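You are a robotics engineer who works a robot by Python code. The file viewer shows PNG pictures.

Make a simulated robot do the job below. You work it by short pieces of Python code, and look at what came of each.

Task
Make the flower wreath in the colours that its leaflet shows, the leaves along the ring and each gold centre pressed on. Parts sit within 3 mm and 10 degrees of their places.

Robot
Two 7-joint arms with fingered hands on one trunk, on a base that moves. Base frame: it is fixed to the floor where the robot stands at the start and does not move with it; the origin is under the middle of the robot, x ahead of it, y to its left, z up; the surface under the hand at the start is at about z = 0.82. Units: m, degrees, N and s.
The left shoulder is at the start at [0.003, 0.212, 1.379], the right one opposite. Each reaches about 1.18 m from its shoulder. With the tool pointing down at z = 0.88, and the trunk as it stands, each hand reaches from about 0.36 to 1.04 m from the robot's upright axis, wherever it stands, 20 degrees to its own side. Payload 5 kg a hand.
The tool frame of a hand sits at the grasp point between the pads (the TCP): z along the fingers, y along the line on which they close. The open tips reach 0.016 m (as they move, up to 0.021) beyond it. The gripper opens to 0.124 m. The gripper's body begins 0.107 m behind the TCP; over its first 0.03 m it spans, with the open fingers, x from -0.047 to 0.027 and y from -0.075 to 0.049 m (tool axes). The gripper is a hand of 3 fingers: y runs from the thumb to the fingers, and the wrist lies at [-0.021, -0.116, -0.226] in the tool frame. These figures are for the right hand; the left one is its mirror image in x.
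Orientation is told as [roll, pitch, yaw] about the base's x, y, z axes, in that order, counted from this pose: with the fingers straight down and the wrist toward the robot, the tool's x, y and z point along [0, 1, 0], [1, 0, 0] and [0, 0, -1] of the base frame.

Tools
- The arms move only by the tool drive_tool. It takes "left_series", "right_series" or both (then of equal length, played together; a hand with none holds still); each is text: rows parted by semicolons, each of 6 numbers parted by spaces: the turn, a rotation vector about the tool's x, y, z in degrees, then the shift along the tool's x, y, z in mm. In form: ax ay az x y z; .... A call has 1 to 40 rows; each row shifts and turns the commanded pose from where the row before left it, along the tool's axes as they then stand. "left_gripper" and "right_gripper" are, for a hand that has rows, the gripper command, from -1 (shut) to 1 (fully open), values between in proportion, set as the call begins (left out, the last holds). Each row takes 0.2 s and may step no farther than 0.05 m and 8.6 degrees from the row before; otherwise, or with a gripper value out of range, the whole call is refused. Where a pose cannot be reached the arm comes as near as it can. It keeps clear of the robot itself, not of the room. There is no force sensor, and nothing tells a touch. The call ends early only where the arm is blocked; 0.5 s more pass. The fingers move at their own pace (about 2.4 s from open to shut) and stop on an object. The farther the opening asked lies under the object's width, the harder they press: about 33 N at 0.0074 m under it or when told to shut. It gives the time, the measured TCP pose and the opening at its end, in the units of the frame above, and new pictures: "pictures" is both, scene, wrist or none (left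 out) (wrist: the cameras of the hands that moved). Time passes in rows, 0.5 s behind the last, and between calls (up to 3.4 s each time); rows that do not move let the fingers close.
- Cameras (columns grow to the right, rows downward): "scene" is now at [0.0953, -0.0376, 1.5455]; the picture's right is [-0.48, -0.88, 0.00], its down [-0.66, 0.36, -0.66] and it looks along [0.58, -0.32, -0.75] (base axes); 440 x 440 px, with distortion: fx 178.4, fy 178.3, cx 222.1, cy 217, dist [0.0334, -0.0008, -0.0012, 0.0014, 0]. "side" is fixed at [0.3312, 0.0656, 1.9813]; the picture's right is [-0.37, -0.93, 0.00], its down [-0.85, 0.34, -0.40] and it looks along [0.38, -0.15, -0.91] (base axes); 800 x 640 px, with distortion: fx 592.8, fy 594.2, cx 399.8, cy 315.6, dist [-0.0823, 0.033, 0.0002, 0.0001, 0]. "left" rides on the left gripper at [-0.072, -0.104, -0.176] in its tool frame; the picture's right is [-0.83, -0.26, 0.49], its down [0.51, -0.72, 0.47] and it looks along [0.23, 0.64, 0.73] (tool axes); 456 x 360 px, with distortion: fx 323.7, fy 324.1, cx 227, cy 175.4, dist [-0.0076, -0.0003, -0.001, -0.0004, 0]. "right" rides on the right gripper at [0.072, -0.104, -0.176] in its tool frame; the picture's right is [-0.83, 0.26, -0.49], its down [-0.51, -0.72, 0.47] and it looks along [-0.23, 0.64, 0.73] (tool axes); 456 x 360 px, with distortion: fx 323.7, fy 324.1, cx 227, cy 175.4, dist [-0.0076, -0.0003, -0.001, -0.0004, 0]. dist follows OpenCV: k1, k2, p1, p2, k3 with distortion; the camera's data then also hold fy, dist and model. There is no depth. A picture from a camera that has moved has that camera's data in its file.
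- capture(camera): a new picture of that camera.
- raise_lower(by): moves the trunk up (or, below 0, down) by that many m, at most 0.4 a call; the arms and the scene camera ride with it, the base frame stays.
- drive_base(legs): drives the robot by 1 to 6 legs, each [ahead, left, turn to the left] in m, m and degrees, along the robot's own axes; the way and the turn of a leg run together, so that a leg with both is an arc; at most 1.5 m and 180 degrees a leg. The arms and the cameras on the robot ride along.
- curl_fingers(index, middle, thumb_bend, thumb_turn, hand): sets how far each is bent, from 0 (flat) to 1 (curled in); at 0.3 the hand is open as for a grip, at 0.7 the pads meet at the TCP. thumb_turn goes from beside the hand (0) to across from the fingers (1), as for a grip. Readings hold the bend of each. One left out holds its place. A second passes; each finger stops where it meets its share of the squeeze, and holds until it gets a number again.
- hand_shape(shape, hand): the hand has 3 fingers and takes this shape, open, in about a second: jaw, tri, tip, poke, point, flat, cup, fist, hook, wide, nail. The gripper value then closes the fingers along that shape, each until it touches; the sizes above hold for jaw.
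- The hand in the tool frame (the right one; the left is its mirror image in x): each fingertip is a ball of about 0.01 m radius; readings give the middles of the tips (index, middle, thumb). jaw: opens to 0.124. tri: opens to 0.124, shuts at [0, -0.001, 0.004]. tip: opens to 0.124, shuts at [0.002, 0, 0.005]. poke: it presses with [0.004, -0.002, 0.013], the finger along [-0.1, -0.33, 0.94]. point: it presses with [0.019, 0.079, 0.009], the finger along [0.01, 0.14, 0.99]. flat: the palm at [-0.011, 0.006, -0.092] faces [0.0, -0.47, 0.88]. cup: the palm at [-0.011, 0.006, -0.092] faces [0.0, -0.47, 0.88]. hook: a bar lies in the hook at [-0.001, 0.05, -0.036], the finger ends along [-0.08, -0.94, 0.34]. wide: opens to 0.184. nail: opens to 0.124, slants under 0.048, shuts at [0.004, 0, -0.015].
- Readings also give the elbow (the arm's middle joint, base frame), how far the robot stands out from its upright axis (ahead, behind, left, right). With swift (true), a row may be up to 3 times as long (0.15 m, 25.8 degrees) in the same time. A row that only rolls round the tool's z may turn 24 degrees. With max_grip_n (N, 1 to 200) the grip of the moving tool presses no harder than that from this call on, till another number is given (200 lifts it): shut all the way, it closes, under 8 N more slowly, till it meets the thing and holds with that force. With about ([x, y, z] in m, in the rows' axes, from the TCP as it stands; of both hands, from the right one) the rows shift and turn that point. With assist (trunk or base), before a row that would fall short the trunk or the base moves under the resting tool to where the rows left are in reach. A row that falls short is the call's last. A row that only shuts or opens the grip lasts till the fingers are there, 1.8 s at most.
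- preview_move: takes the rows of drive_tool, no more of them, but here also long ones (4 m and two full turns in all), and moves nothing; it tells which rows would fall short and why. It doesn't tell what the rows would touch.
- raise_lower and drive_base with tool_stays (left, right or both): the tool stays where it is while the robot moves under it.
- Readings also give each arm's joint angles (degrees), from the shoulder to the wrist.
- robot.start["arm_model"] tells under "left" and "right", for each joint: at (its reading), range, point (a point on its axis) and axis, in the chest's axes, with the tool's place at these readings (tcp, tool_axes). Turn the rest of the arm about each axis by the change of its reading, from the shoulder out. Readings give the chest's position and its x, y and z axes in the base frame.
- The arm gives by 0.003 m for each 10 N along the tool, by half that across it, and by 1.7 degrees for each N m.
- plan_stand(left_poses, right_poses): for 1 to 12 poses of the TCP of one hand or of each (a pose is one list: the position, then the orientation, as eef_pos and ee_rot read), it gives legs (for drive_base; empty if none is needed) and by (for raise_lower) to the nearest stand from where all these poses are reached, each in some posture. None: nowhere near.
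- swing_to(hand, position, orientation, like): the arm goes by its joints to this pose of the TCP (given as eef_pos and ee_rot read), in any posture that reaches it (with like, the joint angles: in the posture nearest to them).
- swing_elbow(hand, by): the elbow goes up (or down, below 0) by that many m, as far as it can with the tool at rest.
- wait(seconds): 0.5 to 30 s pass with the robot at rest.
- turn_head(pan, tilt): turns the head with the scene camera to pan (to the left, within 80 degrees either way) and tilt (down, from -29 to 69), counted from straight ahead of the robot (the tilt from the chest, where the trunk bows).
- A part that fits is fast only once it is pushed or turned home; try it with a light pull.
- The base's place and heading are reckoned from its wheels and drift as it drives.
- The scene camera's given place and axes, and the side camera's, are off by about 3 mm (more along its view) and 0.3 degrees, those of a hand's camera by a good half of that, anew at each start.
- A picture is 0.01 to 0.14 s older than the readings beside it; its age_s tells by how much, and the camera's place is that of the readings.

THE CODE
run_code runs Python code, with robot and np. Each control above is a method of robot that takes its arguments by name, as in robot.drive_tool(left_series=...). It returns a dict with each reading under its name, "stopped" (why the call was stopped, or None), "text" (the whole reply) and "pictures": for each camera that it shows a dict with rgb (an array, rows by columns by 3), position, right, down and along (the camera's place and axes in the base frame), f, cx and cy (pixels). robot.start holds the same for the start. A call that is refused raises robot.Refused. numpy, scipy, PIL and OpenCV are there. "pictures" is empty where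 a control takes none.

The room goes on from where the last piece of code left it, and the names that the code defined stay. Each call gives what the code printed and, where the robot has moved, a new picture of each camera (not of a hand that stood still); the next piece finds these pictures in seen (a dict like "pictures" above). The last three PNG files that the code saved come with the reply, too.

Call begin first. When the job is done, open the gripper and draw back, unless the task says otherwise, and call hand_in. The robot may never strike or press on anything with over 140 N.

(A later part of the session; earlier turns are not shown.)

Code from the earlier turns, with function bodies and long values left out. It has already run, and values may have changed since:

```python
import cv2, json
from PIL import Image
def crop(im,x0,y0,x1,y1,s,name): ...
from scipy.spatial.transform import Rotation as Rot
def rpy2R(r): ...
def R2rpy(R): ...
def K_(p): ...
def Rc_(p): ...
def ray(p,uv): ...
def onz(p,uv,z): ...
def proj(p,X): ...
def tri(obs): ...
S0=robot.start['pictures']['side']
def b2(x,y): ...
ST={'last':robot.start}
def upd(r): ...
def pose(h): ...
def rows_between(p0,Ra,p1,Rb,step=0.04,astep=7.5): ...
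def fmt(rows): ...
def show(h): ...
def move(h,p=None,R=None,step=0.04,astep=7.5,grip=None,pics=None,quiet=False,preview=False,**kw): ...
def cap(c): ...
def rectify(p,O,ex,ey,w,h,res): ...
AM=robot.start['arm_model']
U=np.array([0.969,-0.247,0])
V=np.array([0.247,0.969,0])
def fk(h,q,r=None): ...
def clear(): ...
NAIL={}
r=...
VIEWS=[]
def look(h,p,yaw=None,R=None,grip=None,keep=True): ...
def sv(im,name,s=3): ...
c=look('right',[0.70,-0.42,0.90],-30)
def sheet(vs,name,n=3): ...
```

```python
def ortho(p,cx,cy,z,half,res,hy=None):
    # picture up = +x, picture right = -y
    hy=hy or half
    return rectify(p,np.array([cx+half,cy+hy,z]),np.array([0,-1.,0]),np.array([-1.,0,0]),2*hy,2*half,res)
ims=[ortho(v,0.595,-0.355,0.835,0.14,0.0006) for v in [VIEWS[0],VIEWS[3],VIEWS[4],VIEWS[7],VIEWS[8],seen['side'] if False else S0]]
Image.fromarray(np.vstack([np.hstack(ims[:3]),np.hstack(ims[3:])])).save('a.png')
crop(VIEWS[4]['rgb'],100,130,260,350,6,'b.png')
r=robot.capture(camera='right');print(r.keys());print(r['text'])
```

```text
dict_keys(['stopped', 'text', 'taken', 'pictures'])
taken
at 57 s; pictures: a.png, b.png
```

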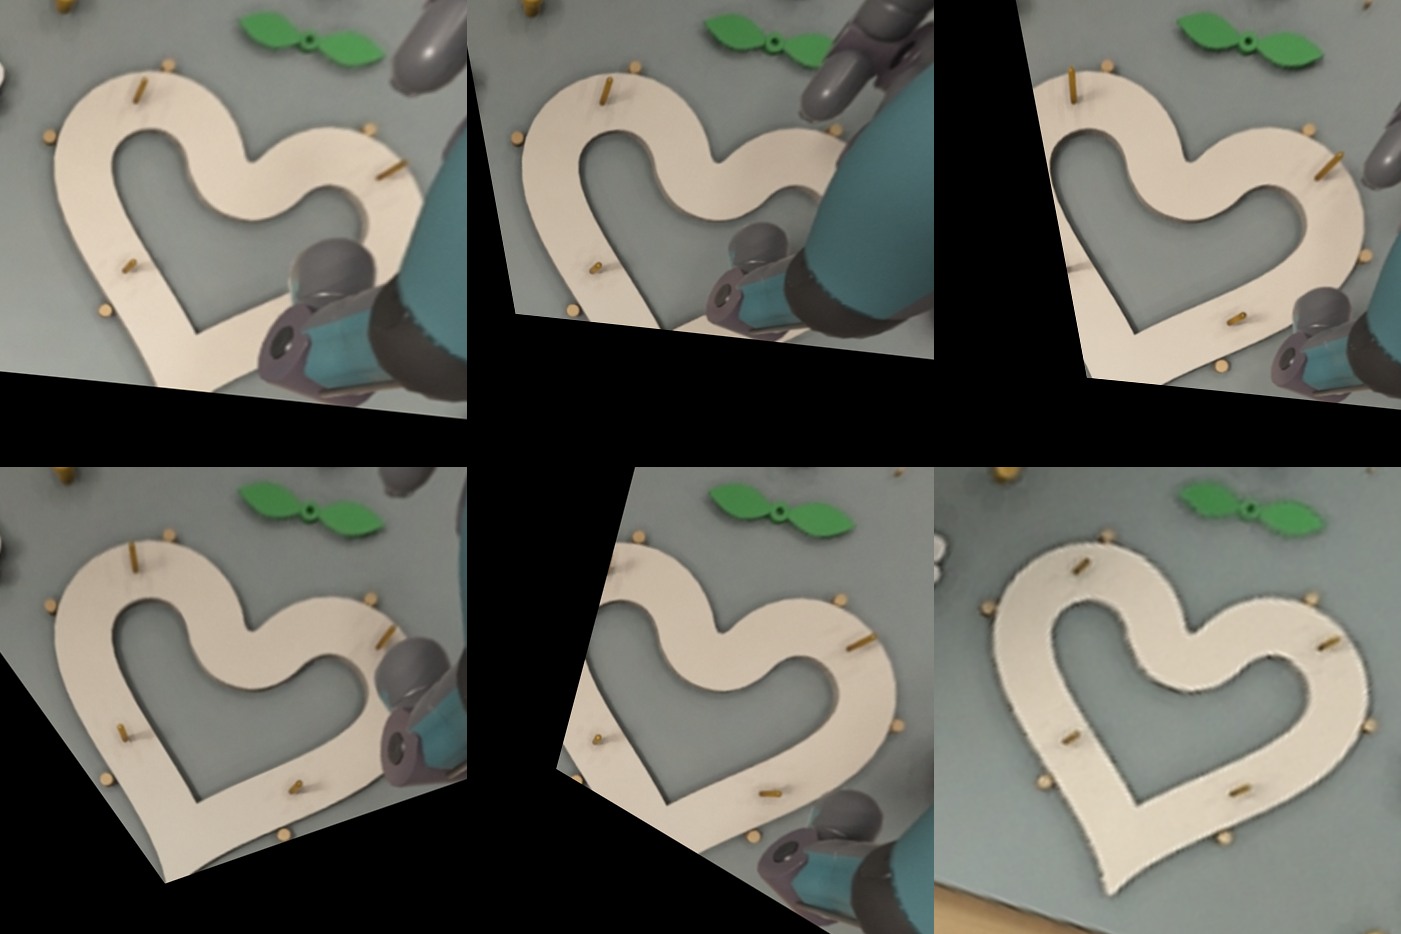

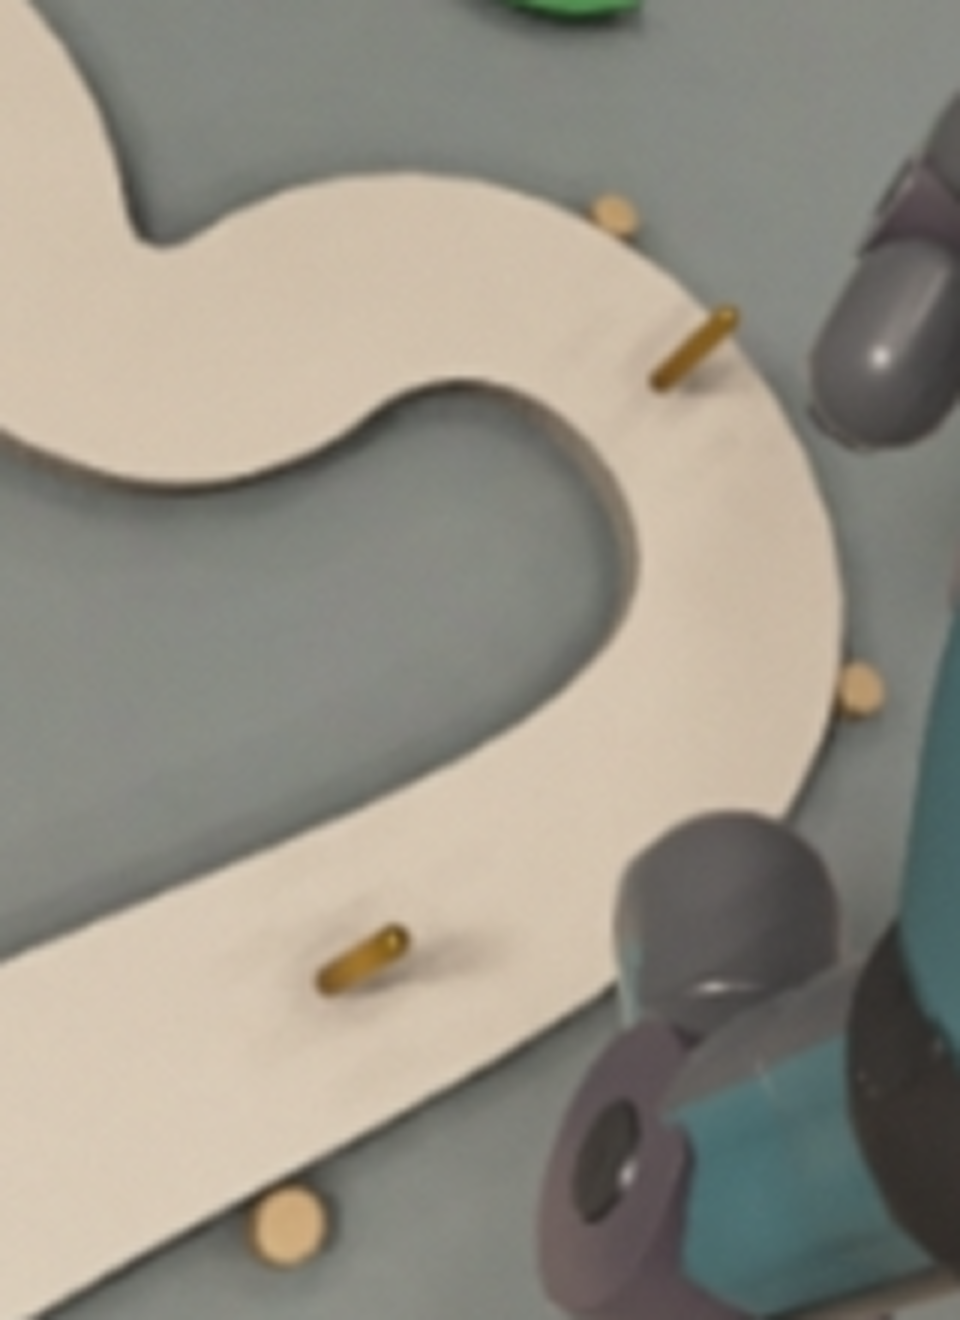

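```python
from scipy.ndimage import gaussian_filter1d, map_coordinates, gaussian_filter
from scipy.optimize import least_squares
res=0.0003
o=ortho(S0,0.595,-0.355,0.835,0.14,res)
m=((o[...,0].astype(int)>175)&(o[...,2]>150)).astype(np.uint8)
m=cv2.morphologyEx(m,cv2.MORPH_OPEN,np.ones((5,5),np.uint8))
cs,hh=cv2.findContours(m,cv2.RETR_CCOMP,cv2.CHAIN_APPROX_NONE)
cs=sorted(cs,key=lambda c:-cv2.contourArea(c))[:2]
def resample(P,ds):
    P=np.vstack([P,P[:1]]);s=np.r_[0,np.cumsum(np.linalg.norm(np.diff(P,axis=0),axis=1))]
    n=int(s[-1]/ds);t=np.arange(n)*s[-1]/n
    return np.c_[np.interp(t,s,P[:,0]),np.interp(t,s,P[:,1])]
LOOPS=[]
for c in cs:
    c=c[:,0].astype(float);P=np.c_[0.735-c[:,1]*res,-0.215-c[:,0]*res]+[0.0005,0.004]
    P=gaussian_filter1d(P,8,axis=0,mode='wrap');LOOPS.append(resample(P,0.002))
def normals(LOOPS):
    N=[];Kv=[]
    for i,P in enumerate(LOOPS):
        Q=gaussian_filter1d(P,1,axis=0,mode='wrap')
        t=np.roll(Q,-1,0)-np.roll(Q,1,0);t/=np.linalg.norm(t,axis=1,keepdims=True)
        n=np.c_[t[:,1],-t[:,0]]
        area=np.sum(P[:,0]*np.roll(P[:,1],-1)-P[:,1]*np.roll(P[:,0],-1))
        n*=np.sign(area)*(1 if i==0 else -1)
        N.append(n);Kv.append(np.linalg.norm(np.roll(t,-2,0)-np.roll(t,2,0),axis=1))
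    return np.vstack(N),np.concatenate(Kv)
ZR=0.835
def withpose(p,d):
    # d: shift(mm, base) and turn (deg, base axes) about the camera centre
    q=dict(p);R=Rot.from_rotvec(np.radians(d[3:6])).as_matrix()@Rc_(p)
    q['position']=np.array(p['position'])+np.array(d[:3])/1000;q['right'],q['down'],q['along']=R.T
    return q
def withmount(p,d):
    R=Rc_(p);return withpose(p,np.r_[R@d[:3],R@d[3:6]])
def fproj(p,X):
    Xc=(X-p['position'])@np.array([p['right'],p['down'],p['along']]).T
    x=Xc[...,0]/Xc[...,2];y=Xc[...,1]/Xc[...,2];k1,k2,p1,p2,k3=p['dist'];r2=x*x+y*y
    f=1+k1*r2+k2*r2*r2
    return np.stack([p['f']*(x*f+2*p1*x*y+p2*(r2+2*x*x))+p['cx'],p['fy']*(y*f+p1*(r2+2*y*y)+2*p2*x*y)+p['cy']],-1)
def edges(p,rng=4.0,far_only=False):
    P=np.vstack(LOOPS);N,Kv=normals(LOOPS)
    X=np.c_[P,np.full(len(P),ZR)];N3=np.c_[N,np.zeros(len(P))];T3=np.c_[-N[:,1],N[:,0],np.zeros(len(P))]
    uv=fproj(p,X);t=fproj(p,X+T3*1e-3)-uv;t/=np.linalg.norm(t,axis=1,keepdims=True)
    n=np.c_[t[:,1],-t[:,0]];n*=np.sign(((fproj(p,X+N3*1e-3)-uv)*n).sum(1))[:,None]
    wall=((fproj(p,X-[0,0,0.004])-uv)*n).sum(1)   # >0: side wall seen (px)
    s=np.arange(-rng-3,rng+3.01,0.25)
    im=p['rgb'].astype(np.float32);H,W=im.shape[:2]
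    pts=uv[:,None,:]+s[None,:,None]*n[:,None,:]
    ok=(pts[...,0].min(1)>0)&(pts[...,0].max(1)<W-1)&(pts[...,1].min(1)>0)&(pts[...,1].max(1)<H-1)&(Kv<0.5)&(((X-p['position'])@p['along'])>0.05)
    pr=sum(cv2.remap(im,(pts[...,0]+k*t[:,None,0]).astype(np.float32),(pts[...,1]+k*t[:,None,1]).astype(np.float32),cv2.INTER_CUBIC) for k in (-1,0,1))/3
    g=pr[...,0]*0.6+pr[...,1]*0.4
    gr=-np.gradient(gaussian_filter1d(g,1.5,axis=1),axis=1)
    out=[]
    for i in np.where(ok)[0]:
        j=12+np.argmax(gr[i,12:-12])
        a=pr[i,j-11:j-7].mean(0);b=pr[i,j+8:j+12].mean(0)
        if a[0]<120 or not(1.03<a[0]/a[1]<1.2 and 1.03<a[1]/a[2]<1.22): continue
        if a[0]-b[0]<35 or b[0]<0.3*a[0]: continue
        if not(0.85<b[0]/b[1]<1.06 and 0.9<b[1]/b[2]<1.15) and wall[i]<0.5: continue
        if far_only and wall[i]>0.3: continue
        y0,y1,y2=gr[i,j-1:j+2];den=y0-2*y1+y2
        if den>=0: continue
        d=s[j]+0.25*np.clip(0.5*(y0-y2)/den,-1,1)
        out.append((i,*(uv[i]+d*n[i]),*n[i],wall[i],d))
    return np.array(out).reshape(-1,7)
RV=[v for v in VIEWS]
for v in RV:
    e=edges(v);print(len(e),(e[:,5]<0.3).sum(),np.round(np.std(e[:,6]),2))
def draw(p,pts,s=3,col=(255,0,0),im=None,r=1):
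    if im is None: im=cv2.resize(p['rgb'],None,fx=s,fy=s,interpolation=cv2.INTER_CUBIC)
    for u in pts: cv2.circle(im,(int(round(((u[0]+.5)*s-.5)*8)),int(round(((u[1]+.5)*s-.5)*8))),r*8,col,-1,cv2.LINE_AA,3)
    return im
e=edges(RV[4]);im=draw(RV[4],e[e[:,5]<0.3,1:3]);draw(RV[4],e[e[:,5]>=0.3,1:3],col=(0,0,255),im=im);Image.fromarray(im).save('a.png')
```

```text
405 236 1.44
256 136 0.83
134 81 1.58
303 183 1.8
310 211 2.33
263 195 1.87
194 122 2.16
431 328 1.07
364 216 1.67
279 159 2.06
92 60 2.3
20 9 0.92
at 57 s; pictures: a.png
```

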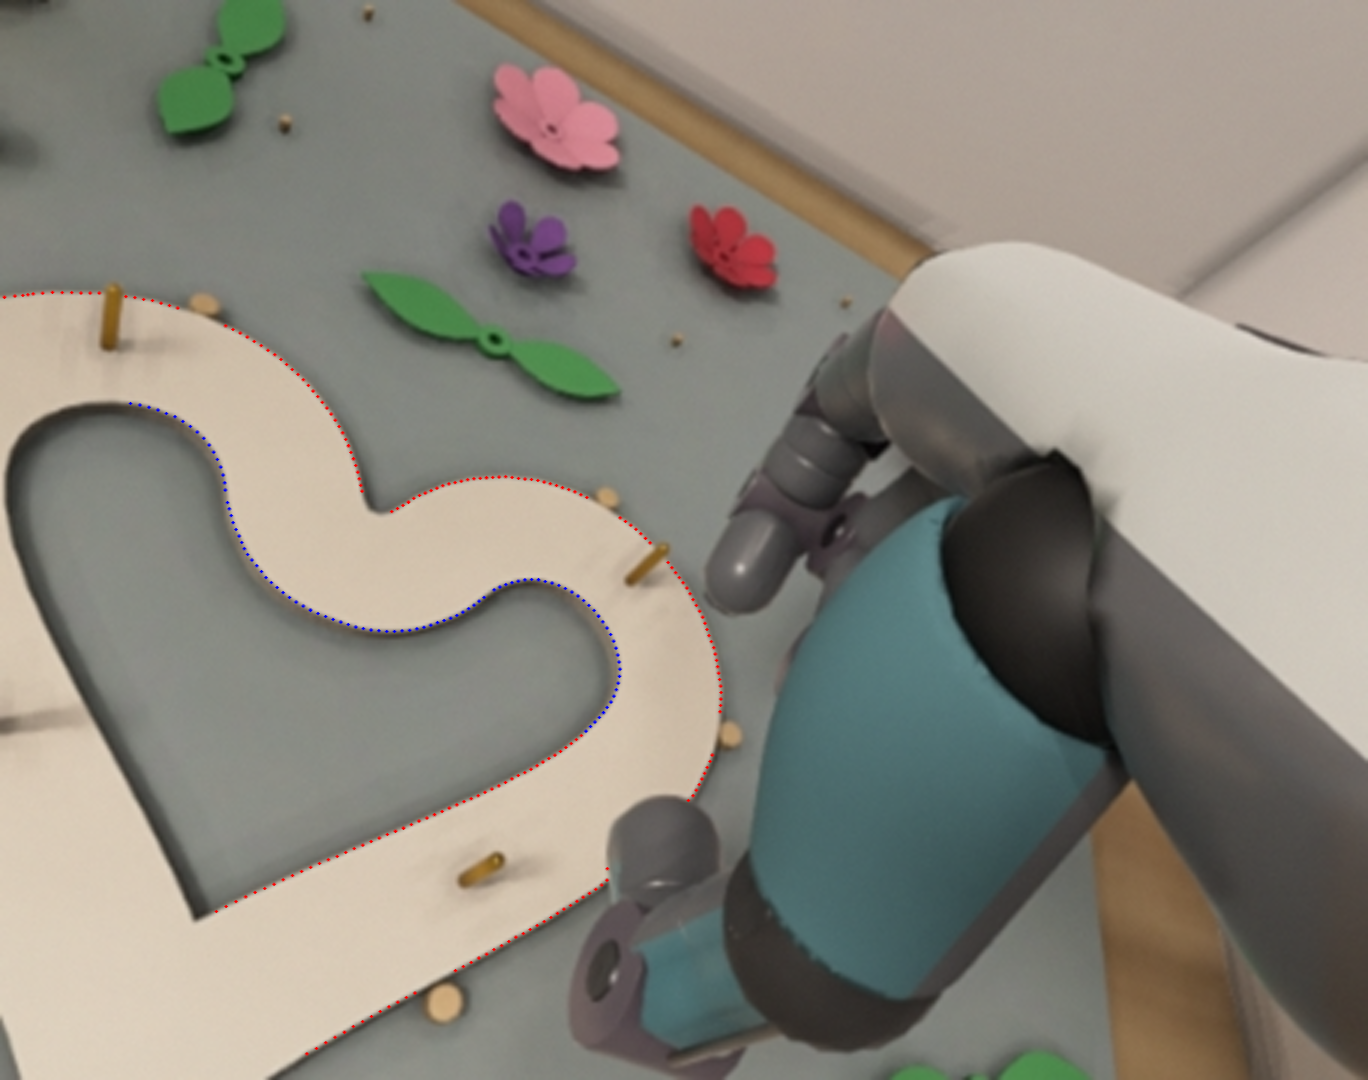

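```python
def ik(h,q,p,R,it=30):
    q=np.array(q,float)
    for _ in range(it):
        P,t,Rt,A=fk(h,q)
        e=np.r_[p-t,0.3*Rot.from_matrix(R@Rt.T).as_rotvec()]
        J=np.vstack([np.cross(A,t-P).T,0.3*A.T])
        dq=J.T@np.linalg.solve(J@J.T+1e-5*np.eye(6),e)
        q+=np.degrees(dq)*min(1,0.1/max(1e-9,np.abs(dq).max()))
        if np.linalg.norm(e)<1e-4: break
    return q
def sheetpts(BR,TR,w):
    BR=np.array(BR);TR=np.array(TR);ex=np.array([0.345,0.9386,0])
    return np.array([BR+(TR-BR)*a+ex*w*b for a in np.linspace(0,1,12) for b in np.linspace(0,1,16)])
OBST=np.vstack([sheetpts([0.79,0.04,0.82],[0.937,-0.012,1.09],0.44),sheetpts([0.59,0.125,0.82],[0.735,0.07,1.09],0.44)])
def segd(X,a,b):
    t=np.clip((X-a)@(b-a)/((b-a)@(b-a)),0,1);return np.linalg.norm(X-a-t[:,None]*(b-a),axis=1).min()
def clr(h,q):
    P,t,Rt,A=fk(h,q);sg=1 if h=='right' else -1
    cam=t+Rt@np.array([0.072*sg,-0.104,-0.176])
    d=min(segd(OBST,P[1],P[3])-0.08,segd(OBST,P[3],P[5])-0.1,segd(OBST,P[5],t)-0.07,segd(OBST,cam,t)-0.03)
    return dict(leaflet=round(d,3),elbow=P[3].round(3),ev=round(P[3]@V,3),eu=round(P[3]@U,3),wrist=P[5].round(3))
def simpath(h,poses,q=None):
    q=np.array(ST['last'][h+'_joint angles']) if q is None else q
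    for p,R in poses:
        _,p0,Ra,_=fk(h,q);rv=Rot.from_matrix(Ra.T@R).as_rotvec();mn=9
        for s in np.linspace(0,1,12)[1:]:
            q=ik(h,q,p0+(np.array(p)-p0)*s,Ra@Rot.from_rotvec(rv*s).as_matrix());mn=min(mn,clr(h,q)['leaflet'])
        print(np.array(p),q.round(0),'min',mn,clr(h,q))
    return q
CAML=np.array([-0.072,-0.104,-0.176])
def obspose(T,az=-80,el=20,dist=0.30,off=28,pitch=-38,roll=0):
    d=np.array([np.cos(np.radians(az))*np.cos(np.radians(el)),np.sin(np.radians(az))*np.cos(np.radians(el)),-np.sin(np.radians(el))])
    C=np.array(T)-dist*d
    R=rpy2R([roll,pitch,az+off-14])
    return C-R@CAML,R
p,R=obspose([0.60,-0.34,0.855]);print(p,R2rpy(R),p+R@CAML)
q=simpath('left',[([0.58,-0.05,1.2],rpy2R([0,0,-50])),(p+[0,0,0.15],R),(p,R)])
r=move('right',[0.56,-0.46,0.98],rpy2R([0,0,-25]));print(clear())
```

```text
[ 0.6942 -0.2069  0.8829] [  0. -38. -66.] [ 0.551  -0.0624  0.9576]
[ 0.58 -0.05  1.2 ] [  60.   38.  -41.  140.   54. -105.   49.] min 0.075 {'leaflet': np.float64(0.117), 'elbow': array([0.635, 0.394, 1.167]), 'ev': np.float64(0.539), 'eu': np.float64(0.518), 'wrist': array([0.522, 0.052, 1.426])}
[ 0.6942 -0.2069  1.0329] [ 36.  37. -47. 117.  21. -34.  27.] min 0.03 {'leaflet': np.float64(0.03), 'elbow': array([0.527, 0.435, 1.044]), 'ev': np.float64(0.551), 'eu': np.float64(0.404), 'wrist': array([0.62 , 0.012, 1.139])}
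[ 0.6942 -0.2069  0.8829] [ 27.  34. -49. 104.  14. -19.  24.] min -0.023 {'leaflet': np.float64(-0.023), 'elbow': array([0.474, 0.43 , 1.   ]), 'ev': np.float64(0.534), 'eu': np.float64(0.353), 'wrist': array([0.62 , 0.012, 0.989])}
right pos [0.5599, -0.4606, 0.9819] rot [-0.1, 0.3, -24.8] open 0.0496 q [27.2, 46.9, -21.4, 115.0, 34.5, -79.1, 32.4] t 59.4
elbow v -0.447 z 1.076, wrist v -0.309
at 59 s; pictures: scene, right, side
```

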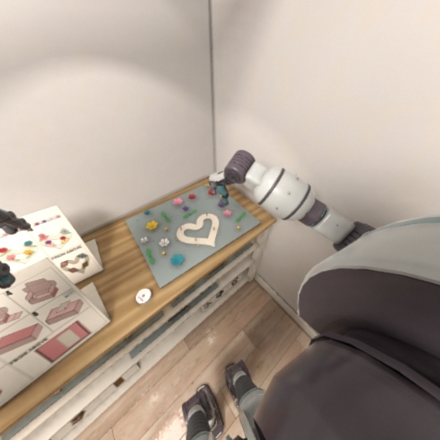

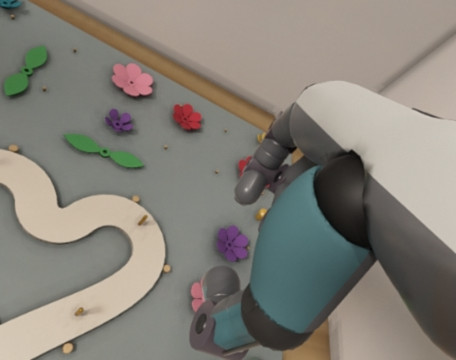

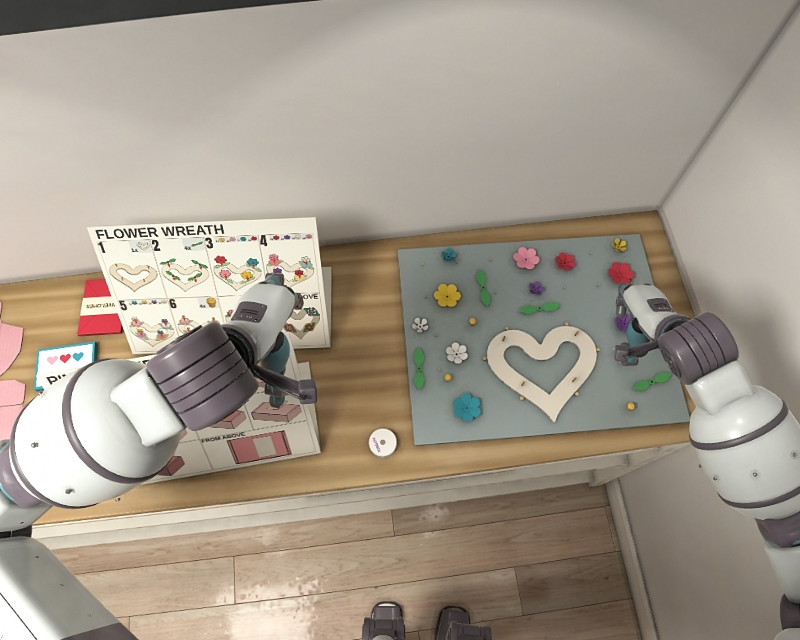

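```python
for az,el,pit in [(-68,22,-35),(-62,22,-35),(-55,18,-40)]:
    p,R=obspose([0.60,-0.34,0.855],az=az,el=el,pitch=pit,off=26);print(p,R2rpy(R),p+R@CAML)
    q=simpath('left',[([0.56,-0.05,1.2],rpy2R([0,0,-45])),(p+[0,0,0.15],R),(p,R)])
```

```text
[ 0.6596 -0.1962  0.8829] [  0. -35. -56.] [ 0.4958 -0.0821  0.9674]
[ 0.56 -0.05  1.2 ] [  61.   36.  -43.  143.   51. -110.   56.] min 0.075 {'leaflet': np.float64(0.108), 'elbow': array([0.639, 0.376, 1.166]), 'ev': np.float64(0.522), 'eu': np.float64(0.526), 'wrist': array([0.493, 0.047, 1.426])}
[ 0.6596 -0.1962  1.0329] [ 36.  37. -53. 125.   2. -49.  46.] min 0.084 {'leaflet': np.float64(0.084), 'elbow': array([0.53 , 0.431, 1.046]), 'ev': np.float64(0.549), 'eu': np.float64(0.407), 'wrist': array([0.552, 0.002, 1.151])}
[ 0.6596 -0.1962  0.8829] [ 25.  34. -53. 112. -12. -33.  50.] min 0.035 {'leaflet': np.float64(0.035), 'elbow': array([0.462, 0.435, 0.995]), 'ev': np.float64(0.536), 'eu': np.float64(0.34), 'wrist': array([0.552, 0.002, 1.001])}
[ 0.6442 -0.1907  0.8829] [  0. -35. -50.] [ 0.4694 -0.0944  0.9674]
[ 0.56 -0.05  1.2 ] [  61.   36.  -43.  143.   51. -110.   56.] min 0.075 {'leaflet': np.float64(0.108), 'elbow': array([0.639, 0.376, 1.166]), 'ev': np.float64(0.522), 'eu': np.float64(0.526), 'wrist': array([0.493, 0.047, 1.426])}
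[ 0.6442 -0.1907  1.0329] [ 37.  37. -57. 127.  -6. -57.  54.] min 0.106 {'leaflet': np.float64(0.106), 'elbow': array([0.53 , 0.424, 1.042]), 'ev': np.float64(0.542), 'eu': np.float64(0.408), 'wrist': array([ 0.516, -0.005,  1.151])}
[ 0.6442 -0.1907  0.8829] [ 26.  34. -58. 114. -22. -42.  61.] min 0.061 {'leaflet': np.float64(0.061), 'elbow': array([0.464, 0.435, 0.996]), 'ev': np.float64(0.536), 'eu': np.float64(0.343), 'wrist': array([ 0.516, -0.005,  1.001])}
[ 0.6265 -0.1851  0.8797] [ -0. -40. -43.] [ 0.4363 -0.1063  0.9477]
[ 0.56 -0.05  1.2 ] [  61.   36.  -43.  143.   51. -110.   56.] min 0.075 {'leaflet': np.float64(0.108), 'elbow': array([0.639, 0.376, 1.166]), 'ev': np.float64(0.522), 'eu': np.float64(0.526), 'wrist': array([0.493, 0.047, 1.426])}
[ 0.6265 -0.1851  1.0297] [ 35.  36. -62. 129. -22. -63.  64.] min 0.111 {'leaflet': np.float64(0.126), 'elbow': array([0.519, 0.419, 1.031]), 'ev': np.float64(0.534), 'eu': np.float64(0.399), 'wrist': array([ 0.47 , -0.01 ,  1.128])}
[ 0.6265 -0.1851  0.8797] [ 26.  34. -64. 115. -39. -50.  76.] min 0.084 {'leaflet': np.float64(0.084), 'elbow': array([0.462, 0.433, 0.994]), 'ev': np.float64(0.533), 'eu': np.float64(0.341), 'wrist': array([ 0.47 , -0.01 ,  0.978])}
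at 59 s; pictures: none, as the robot has not moved
```

```python
r=upd(robot.hand_shape(shape='fist',hand='left'));print(r['left_fingertips'])
def lclr(): return clr('left',ST['last']['left_joint angles'])
r=move('left',[0.60,-0.08,1.2],rpy2R([0,-10,-45]));print(lclr())
p,R=obspose([0.60,-0.34,0.855],az=-62,el=22,pitch=-35,off=26)
r=move('left',p+[0,0,0.18],R);print(lclr())
c=look('left',p+[0,0,0.08],R=R);print(lclr())
sv(c['rgb'],'a.png')
```

```text
[[-0.0081, -0.0065, -0.0679], [0.0137, -0.0087, -0.0678], [-0.0279, 0.0248, -0.024]]
left pos [0.6022, -0.08, 1.2035] rot [-0.1, -10.1, -44.7] open 0.0 q [60.0, 38.9, -45.9, 141.1, 40.9, -99.5, 53.3] t 63.5
{'leaflet': np.float64(0.118), 'elbow': array([0.635, 0.396, 1.167]), 'ev': np.float64(0.54), 'eu': np.float64(0.517), 'wrist': array([0.508, 0.044, 1.404])}
left pos [0.6434, -0.1905, 1.0614] rot [0.1, -35.0, -50.4] open 0.0 q [40.1, 37.1, -57.1, 129.5, -3.4, -59.6, 53.7] t 65.0
{'leaflet': np.float64(0.114), 'elbow': array([0.546, 0.42 , 1.056]), 'ev': np.float64(0.542), 'eu': np.float64(0.425), 'wrist': array([ 0.516, -0.004,  1.179])}
left pos [0.6419, -0.1914, 0.9616] rot [0.0, -35.0, -49.8] open 0.0 q [32.2, 36.1, -58.8, 121.9, -14.2, -50.3, 58.1] t 66.1
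  settled [0.642, -0.1913, 0.9616] [0.0, -35.0, -49.8] elbow v -0.449 z 1.074, wrist v -0.308
{'leaflet': np.float64(0.087), 'elbow': array([0.502, 0.433, 1.023]), 'ev': np.float64(0.543), 'eu': np.float64(0.38), 'wrist': array([ 0.514, -0.007,  1.08 ])}
at 67 s; pictures: scene, left, side, a.png
```

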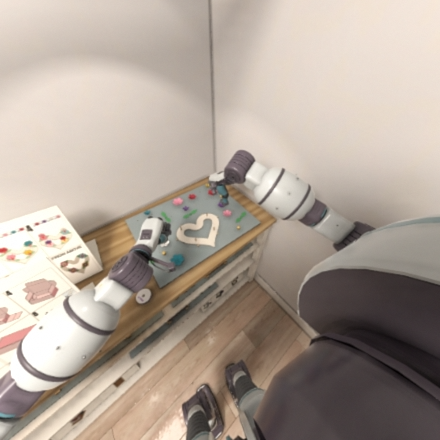

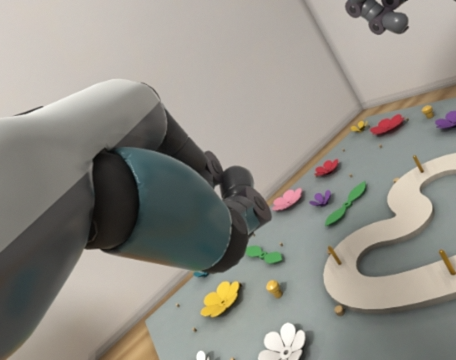

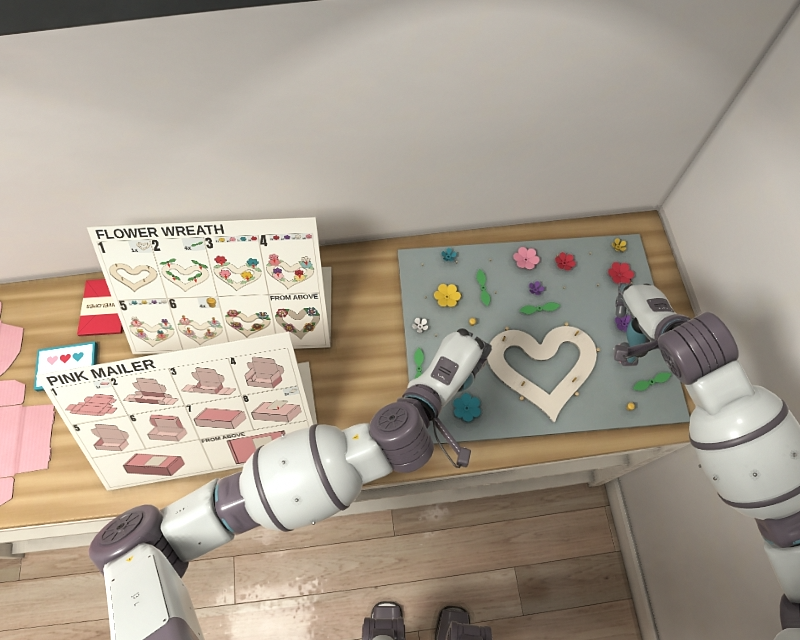

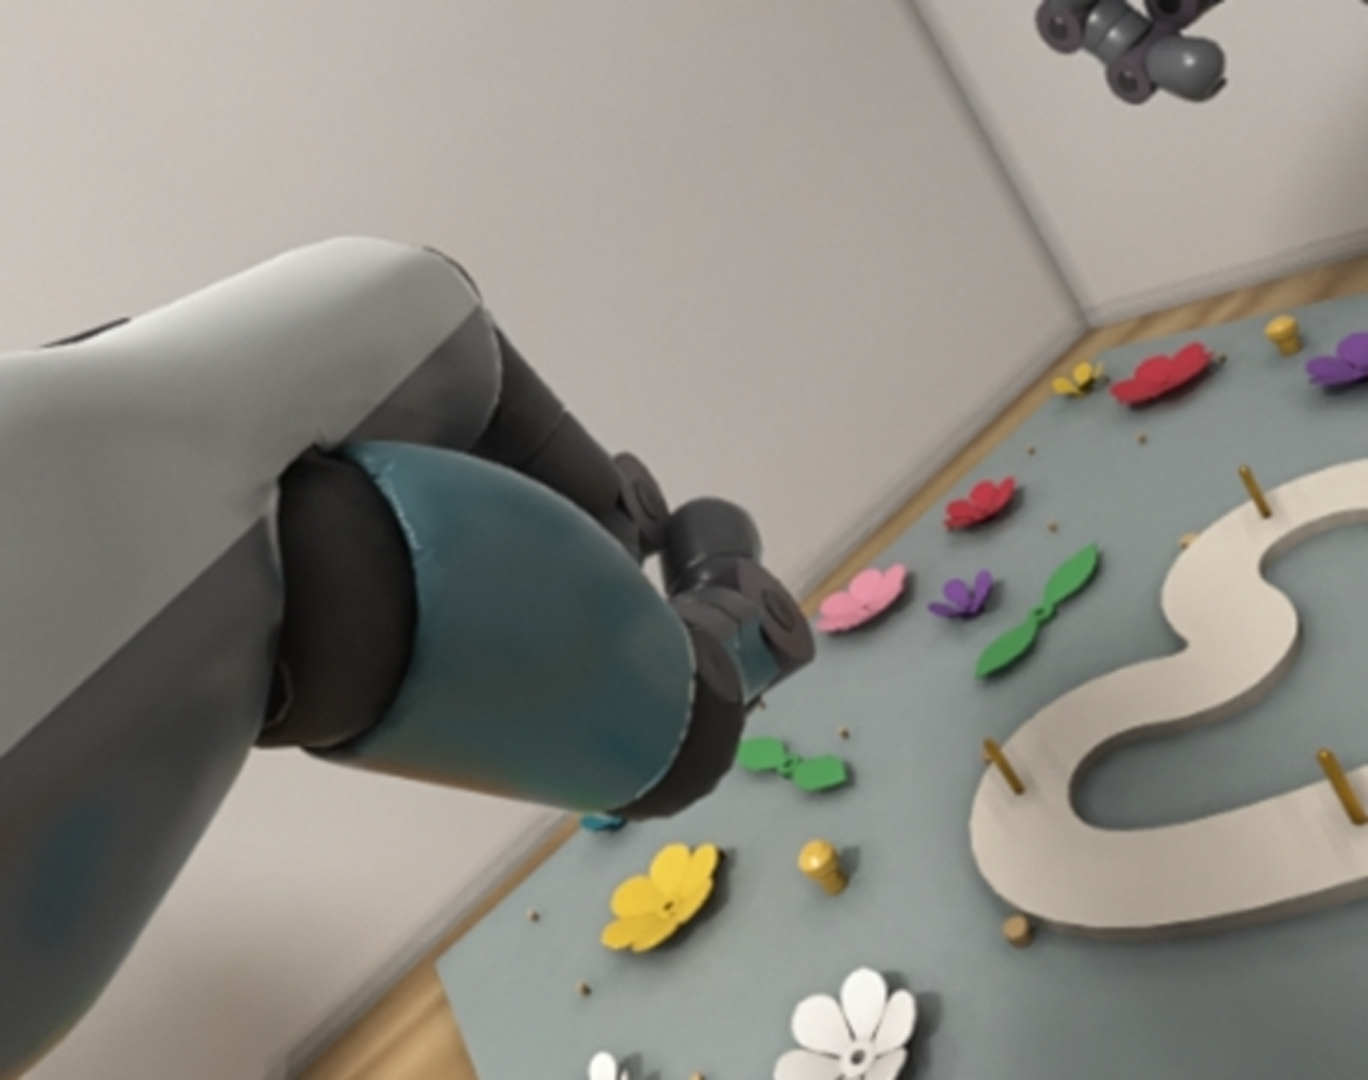

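```python
n0=len(VIEWS)
for T,az,el,d,off,pit in [([0.60,-0.36,0.845],-62,30,0.36,14,-28),([0.60,-0.36,0.845],-62,24,0.32,15,-33),([0.58,-0.36,0.845],-75,28,0.33,15,-28),([0.60,-0.33,0.845],-50,24,0.28,18,-33),([0.57,-0.33,0.845],-66,42,0.30,16,-15),([0.68,-0.22,0.84],-35,22,0.30,18,-38)]:
    p,R=obspose(T,az=az,el=el,dist=d,pitch=pit,off=off)
    q=simpath('left',[(p,R)])
    if clr('left',q)['leaflet']>0.04 and p[2]>0.875:
        c=look('left',p,R=R);print(lclr())
sheet(VIEWS[n0:],'a.png')
```

```text
[ 0.5991 -0.205   0.9184] [ 38.  38. -66. 119.  -1. -44.  51.] min 0.073 {'leaflet': np.float64(0.073), 'elbow': array([0.532, 0.431, 1.048]), 'ev': np.float64(0.549), 'eu': np.float64(0.409), 'wrist': array([ 0.52 , -0.011,  1.063])}
left pos [0.5954, -0.2028, 0.9178] rot [-0.3, -28.1, -62.0] open 0.0 q [37.9, 38.2, -66.6, 119.8, -1.5, -44.0, 51.3] t 68.1
  settled [0.5954, -0.2029, 0.9179] [-0.3, -28.1, -62.0] elbow v -0.449 z 1.074, wrist v -0.308
{'leaflet': np.float64(0.074), 'elbow': array([0.531, 0.433, 1.048]), 'ev': np.float64(0.551), 'eu': np.float64(0.408), 'wrist': array([ 0.518, -0.01 ,  1.062])}
[ 0.6145 -0.2271  0.8842] [ 33.  34. -64. 113. -11. -36.  54.] min 0.053 {'leaflet': np.float64(0.053), 'elbow': array([0.503, 0.418, 1.017]), 'ev': np.float64(0.529), 'eu': np.float64(0.384), 'wrist': array([ 0.527, -0.024,  1.01 ])}
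left pos [0.617, -0.2276, 0.8858] rot [0.3, -32.5, -61.2] open 0.0 q [33.7, 34.3, -63.9, 112.6, -10.1, -36.7, 53.4] t 69.4
  settled [0.6169, -0.2275, 0.8854] [0.3, -32.5, -61.1] elbow v -0.450 z 1.077, wrist v -0.308
{'leaflet': np.float64(0.052), 'elbow': array([0.505, 0.416, 1.018]), 'ev': np.float64(0.528), 'eu': np.float64(0.387), 'wrist': array([ 0.529, -0.027,  1.013])}
[ 0.6219 -0.2264  0.8934] [ 49.  40. -76. 110.  10. -27.  45.] min 0.015 {'leaflet': np.float64(0.015), 'elbow': array([0.582, 0.419, 1.096]), 'ev': np.float64(0.549), 'eu': np.float64(0.46), 'wrist': array([ 0.585, -0.021,  1.038])}
[ 0.6145 -0.2157  0.8679] [ 24.  28. -58. 113. -26. -49.  60.] min 0.055 {'leaflet': np.float64(0.09), 'elbow': array([0.436, 0.398, 0.967]), 'ev': np.float64(0.493), 'eu': np.float64(0.324), 'wrist': array([ 0.477, -0.043,  0.994])}
[ 0.608  -0.226   0.9027] [ 49.  34. -72. 114.  17. -52.  44.] min 0.05 {'leaflet': np.float64(0.05), 'elbow': array([0.582, 0.378, 1.081]), 'ev': np.float64(0.51), 'eu': np.float64(0.471), 'wrist': array([ 0.553, -0.064,  1.091])}
left pos [0.6099, -0.2268, 0.9038] rot [-0.1, -15.6, -64.2] open 0.0 q [49.0, 34.6, -72.5, 114.1, 16.7, -51.5, 44.3] t 71.0
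  settled [0.6099, -0.227, 0.9036] [-0.1, -15.5, -64.2] elbow v -0.450 z 1.077, wrist v -0.308
{'leaflet': np.float64(0.05), 'elbow': array([0.582, 0.38 , 1.082]), 'ev': np.float64(0.512), 'eu': np.float64(0.47), 'wrist': array([ 0.553, -0.062,  1.089])}
[ 0.6524 -0.0968  0.8777] [ 19.  38. -58. 120. -41. -59.  78.] min 0.056 {'leaflet': np.float64(0.088), 'elbow': array([0.429, 0.481, 0.997]), 'ev': np.float64(0.572), 'eu': np.float64(0.297), 'wrist': array([0.466, 0.04 , 0.984])}
left pos [0.6517, -0.0977, 0.878] rot [-0.4, -38.0, -30.7] open 0.0 q [19.2, 37.9, -57.8, 119.8, -40.5, -58.7, 77.8] t 73.2
  settled [0.651, -0.098, 0.8774] [-0.1, -38.1, -30.9] elbow v -0.450 z 1.076, wrist v -0.308
{'leaflet': np.float64(0.09), 'elbow': array([0.429, 0.481, 0.996]), 'ev': np.float64(0.572), 'eu': np.float64(0.297), 'wrist': array([0.463, 0.04 , 0.984])}
at 74 s; pictures: scene, left, side, a.png
```

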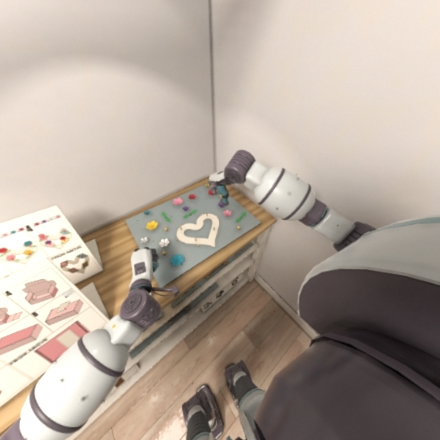

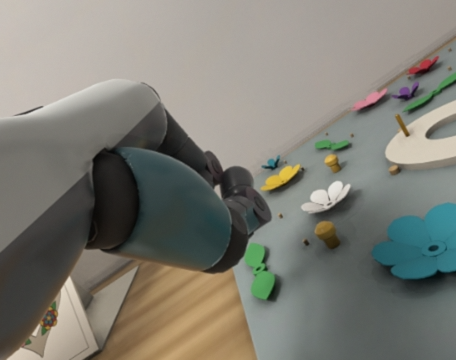

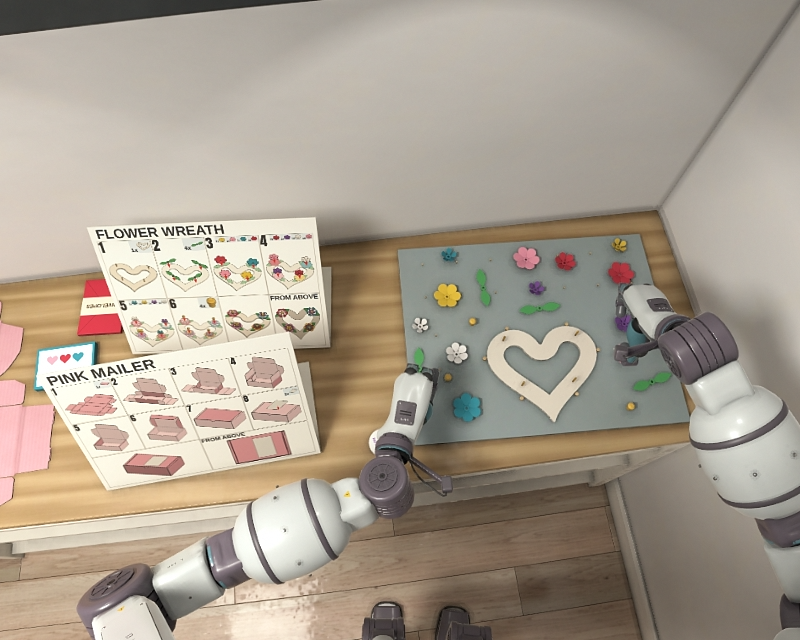

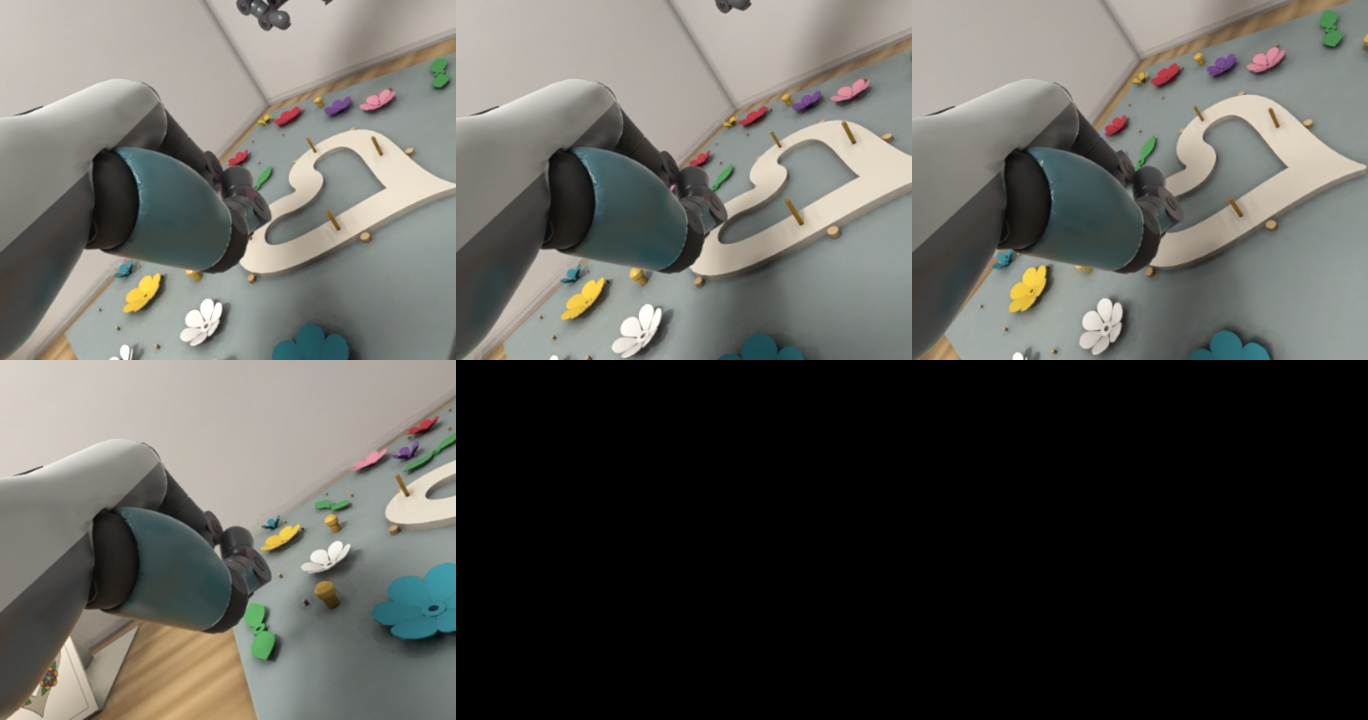

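```python
def upright(p,T,size=0.1,n=600):
    # virtual level camera looking at T
    C=np.array(p['position']);d=np.array(T)-C;d/=np.linalg.norm(d)
    ex=np.cross(d,[0,0,1.]);ex/=np.linalg.norm(ex);ey=np.cross(d,ex)
    return rectify(p,np.array(T)-ex*size/2-ey*size/2,ex,ey,size-1e-9,size-1e-9,size/n)
v=VIEWS[-1]
Image.fromarray(np.hstack([upright(v,[0.665,-0.17,0.84],0.1,700),upright(v,[0.585,-0.175,0.835],0.09,700)])).save('a.png')
from scipy import sparse
MOUNT={'left':np.zeros(6),'right':np.zeros(6)}
for v in VIEWS: v['d']=np.zeros(6)
def camof(v): return withpose(withmount(v,MOUNT[v['hand']]),v['d'])
def bundle(vs,rng,sp=0.7,sr=0.1):
    global LOOPS,ZR
    P=np.vstack(LOOPS);N,_=normals(LOOPS);nP=len(P);nv=len(vs)
    npar=nP+1+12+6*nv+1
    rowsJ=[];rs=[];info=[]
    for k,v in enumerate(vs):
        c=camof(v);e=edges(c,rng)
        if len(e)==0: continue
        i=e[:,0].astype(int);X=np.c_[P[i],np.full(len(i),ZR)];n=e[:,3:5]
        f=lambda cc,XX:((fproj(cc,XX)-e[:,1:3])*n).sum(1)
        r0=f(c,X);J=np.zeros((len(i),npar))
        J[np.arange(len(i)),i]=(f(c,X+np.c_[N[i],0*i]*1e-4)-r0)/0.1
        J[:,nP]=(f(c,X+[0,0,1e-4])-r0)/0.1
        o=nP+1+(0 if v['hand']=='left' else 6)
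        for a in range(6):
            d=np.zeros(6);d[a]=0.01
            J[:,o+a]=(f(withmount(c,d),X)-r0)/0.01
            J[:,nP+13+6*k+a]=(f(withpose(c,d),X)-r0)/0.01
        w=np.where(e[:,5]>0.3,1/0.6,1/0.25)
        rowsJ.append(J*w[:,None]);rs.append(r0*w);info.append((k,r0,e[:,5]))
    J=np.vstack(rowsJ);r=np.concatenate(rs)
    Pr=np.zeros((npar,npar));g=np.zeros(npar)
    Pr[:nP,:nP]+=np.eye(nP)/9
    s=0
    for Lp in LOOPS:
        n=len(Lp);D=np.eye(n)*-2+np.roll(np.eye(n),1,1)+np.roll(np.eye(n),-1,1)
        Pr[s:s+n,s:s+n]+=D.T@D/0.1**2;s+=n
    Pr[nP,nP]=1e-2;Pr[-1,-1]=1
    for j,h in enumerate(['left','right']):
        w=1/np.array([2,2,3,.25,.25,.25])**2;o=nP+1+6*j;Pr[o:o+6,o:o+6]+=np.diag(w);g[o:o+6]+=w*MOUNT[h]
    for k,v in enumerate(vs):
        w=1/np.array([sp]*3+[sr]*3)**2;o=nP+13+6*k;Pr[o:o+6,o:o+6]+=np.diag(w);g[o:o+6]+=w*v['d']
    x=np.zeros(npar)
    for it in range(6):
        rr=r+J@x;w=1/(1+(rr/2)**2) if it else 1/(1+(rr/8)**2)
        x=-np.linalg.solve(J.T@(J*w[:,None])+Pr,J.T@(w*r)+g)
    P=P+N*x[:nP,None]/1000;LOOPS=[P[:len(LOOPS[0])],P[len(LOOPS[0]):]];ZR+=x[nP]/1000
    MOUNT['left']=MOUNT['left']+x[nP+1:nP+7];MOUNT['right']=MOUNT['right']+x[nP+7:nP+13]
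    for k,v in enumerate(vs): v['d']=v['d']+x[nP+13+6*k:nP+19+6*k]
    return info
for rng in [5,5,3,2,2,1.5]:
    info=bundle(VIEWS,rng)
print(ZR,MOUNT)
for k,r0,w in info: print(k,VIEWS[k]['hand'],len(r0),'rms far %.2f near %.2f mean near %.2f'%(np.std(r0[w<=0.3]),np.std(r0[w>0.3]),np.mean(r0[w>0.3])),VIEWS[k]['d'].round(2))
```

```text
0.8341183572872789 {'left': array([-0.3819,  2.3426, -1.2915, -0.0605,  0.0253,  0.2987]), 'right': array([-1.0991,  0.0663, -2.408 , -0.1258,  0.1186, -0.2522])}
0 right 413 rms far 0.06 near 0.11 mean near -0.07 [-0.28 -0.25 -0.07 -0.05  0.03  0.06]
1 right 263 rms far 0.06 near 0.11 mean near 0.01 [ 0.53 -0.11  0.38 -0.03 -0.07  0.02]
2 right 140 rms far 0.10 near 0.09 mean near -0.02 [-0.39 -0.04 -0.65  0.09 -0.04  0.03]
3 right 313 rms far 0.06 near 0.10 mean near -0.01 [-0.38 -0.38  0.71 -0.03 -0.02 -0.11]
4 right 342 rms far 0.07 near 0.08 mean near 0.01 [-0.66  0.58  0.14  0.1   0.04  0.1 ]
5 right 271 rms far 0.06 near 0.11 mean near 0.01 [ 0.69 -0.14 -1.12 -0.03  0.03 -0.02]
6 right 208 rms far 0.06 near 0.08 mean near 0.02 [-0.08 -0.35 -0.43 -0.07  0.    0.05]
7 right 447 rms far 0.07 near 0.10 mean near -0.06 [ 0.57 -0.03  0.81 -0.04  0.    0.05]
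8 right 373 rms far 0.06 near 0.09 mean near 0.01 [ 1.1   0.51 -0.05 -0.05 -0.08 -0.01]
9 right 295 rms far 0.07 near 0.09 mean near 0.05 [-0.52 -0.34  0.12 -0.02  0.07 -0.06]
10 right 98 rms far 0.27 near 0.09 mean near 0.03 [-0.17 -0.02  0.12 -0.    0.03 -0.07]
11 right 51 rms far 0.06 near 0.04 mean near -0.01 [-0.13  0.98  0.06  0.09  0.01 -0.04]
12 left 320 rms far 0.06 near 0.07 mean near -0.02 [-0.09 -0.82  0.3  -0.03  0.07 -0.03]
13 left 496 rms far 0.09 near 0.08 mean near -0.04 [ 0.32  0.21 -0.19  0.01 -0.05  0.05]
14 left 458 rms far 0.07 near 0.08 mean near -0.05 [-0.49  0.54 -0.02  0.02  0.   -0.01]
15 left 446 rms far 0.06 near 0.08 mean near -0.02 [ 0.35  0.67 -0.47 -0.03 -0.06 -0.05]
16 left 120 rms far 0.06 near 0.08 mean near -0.03 [ 0.17 -0.17  0.37  0.03  0.03  0.  ]
at 74 s; pictures: a.png
```

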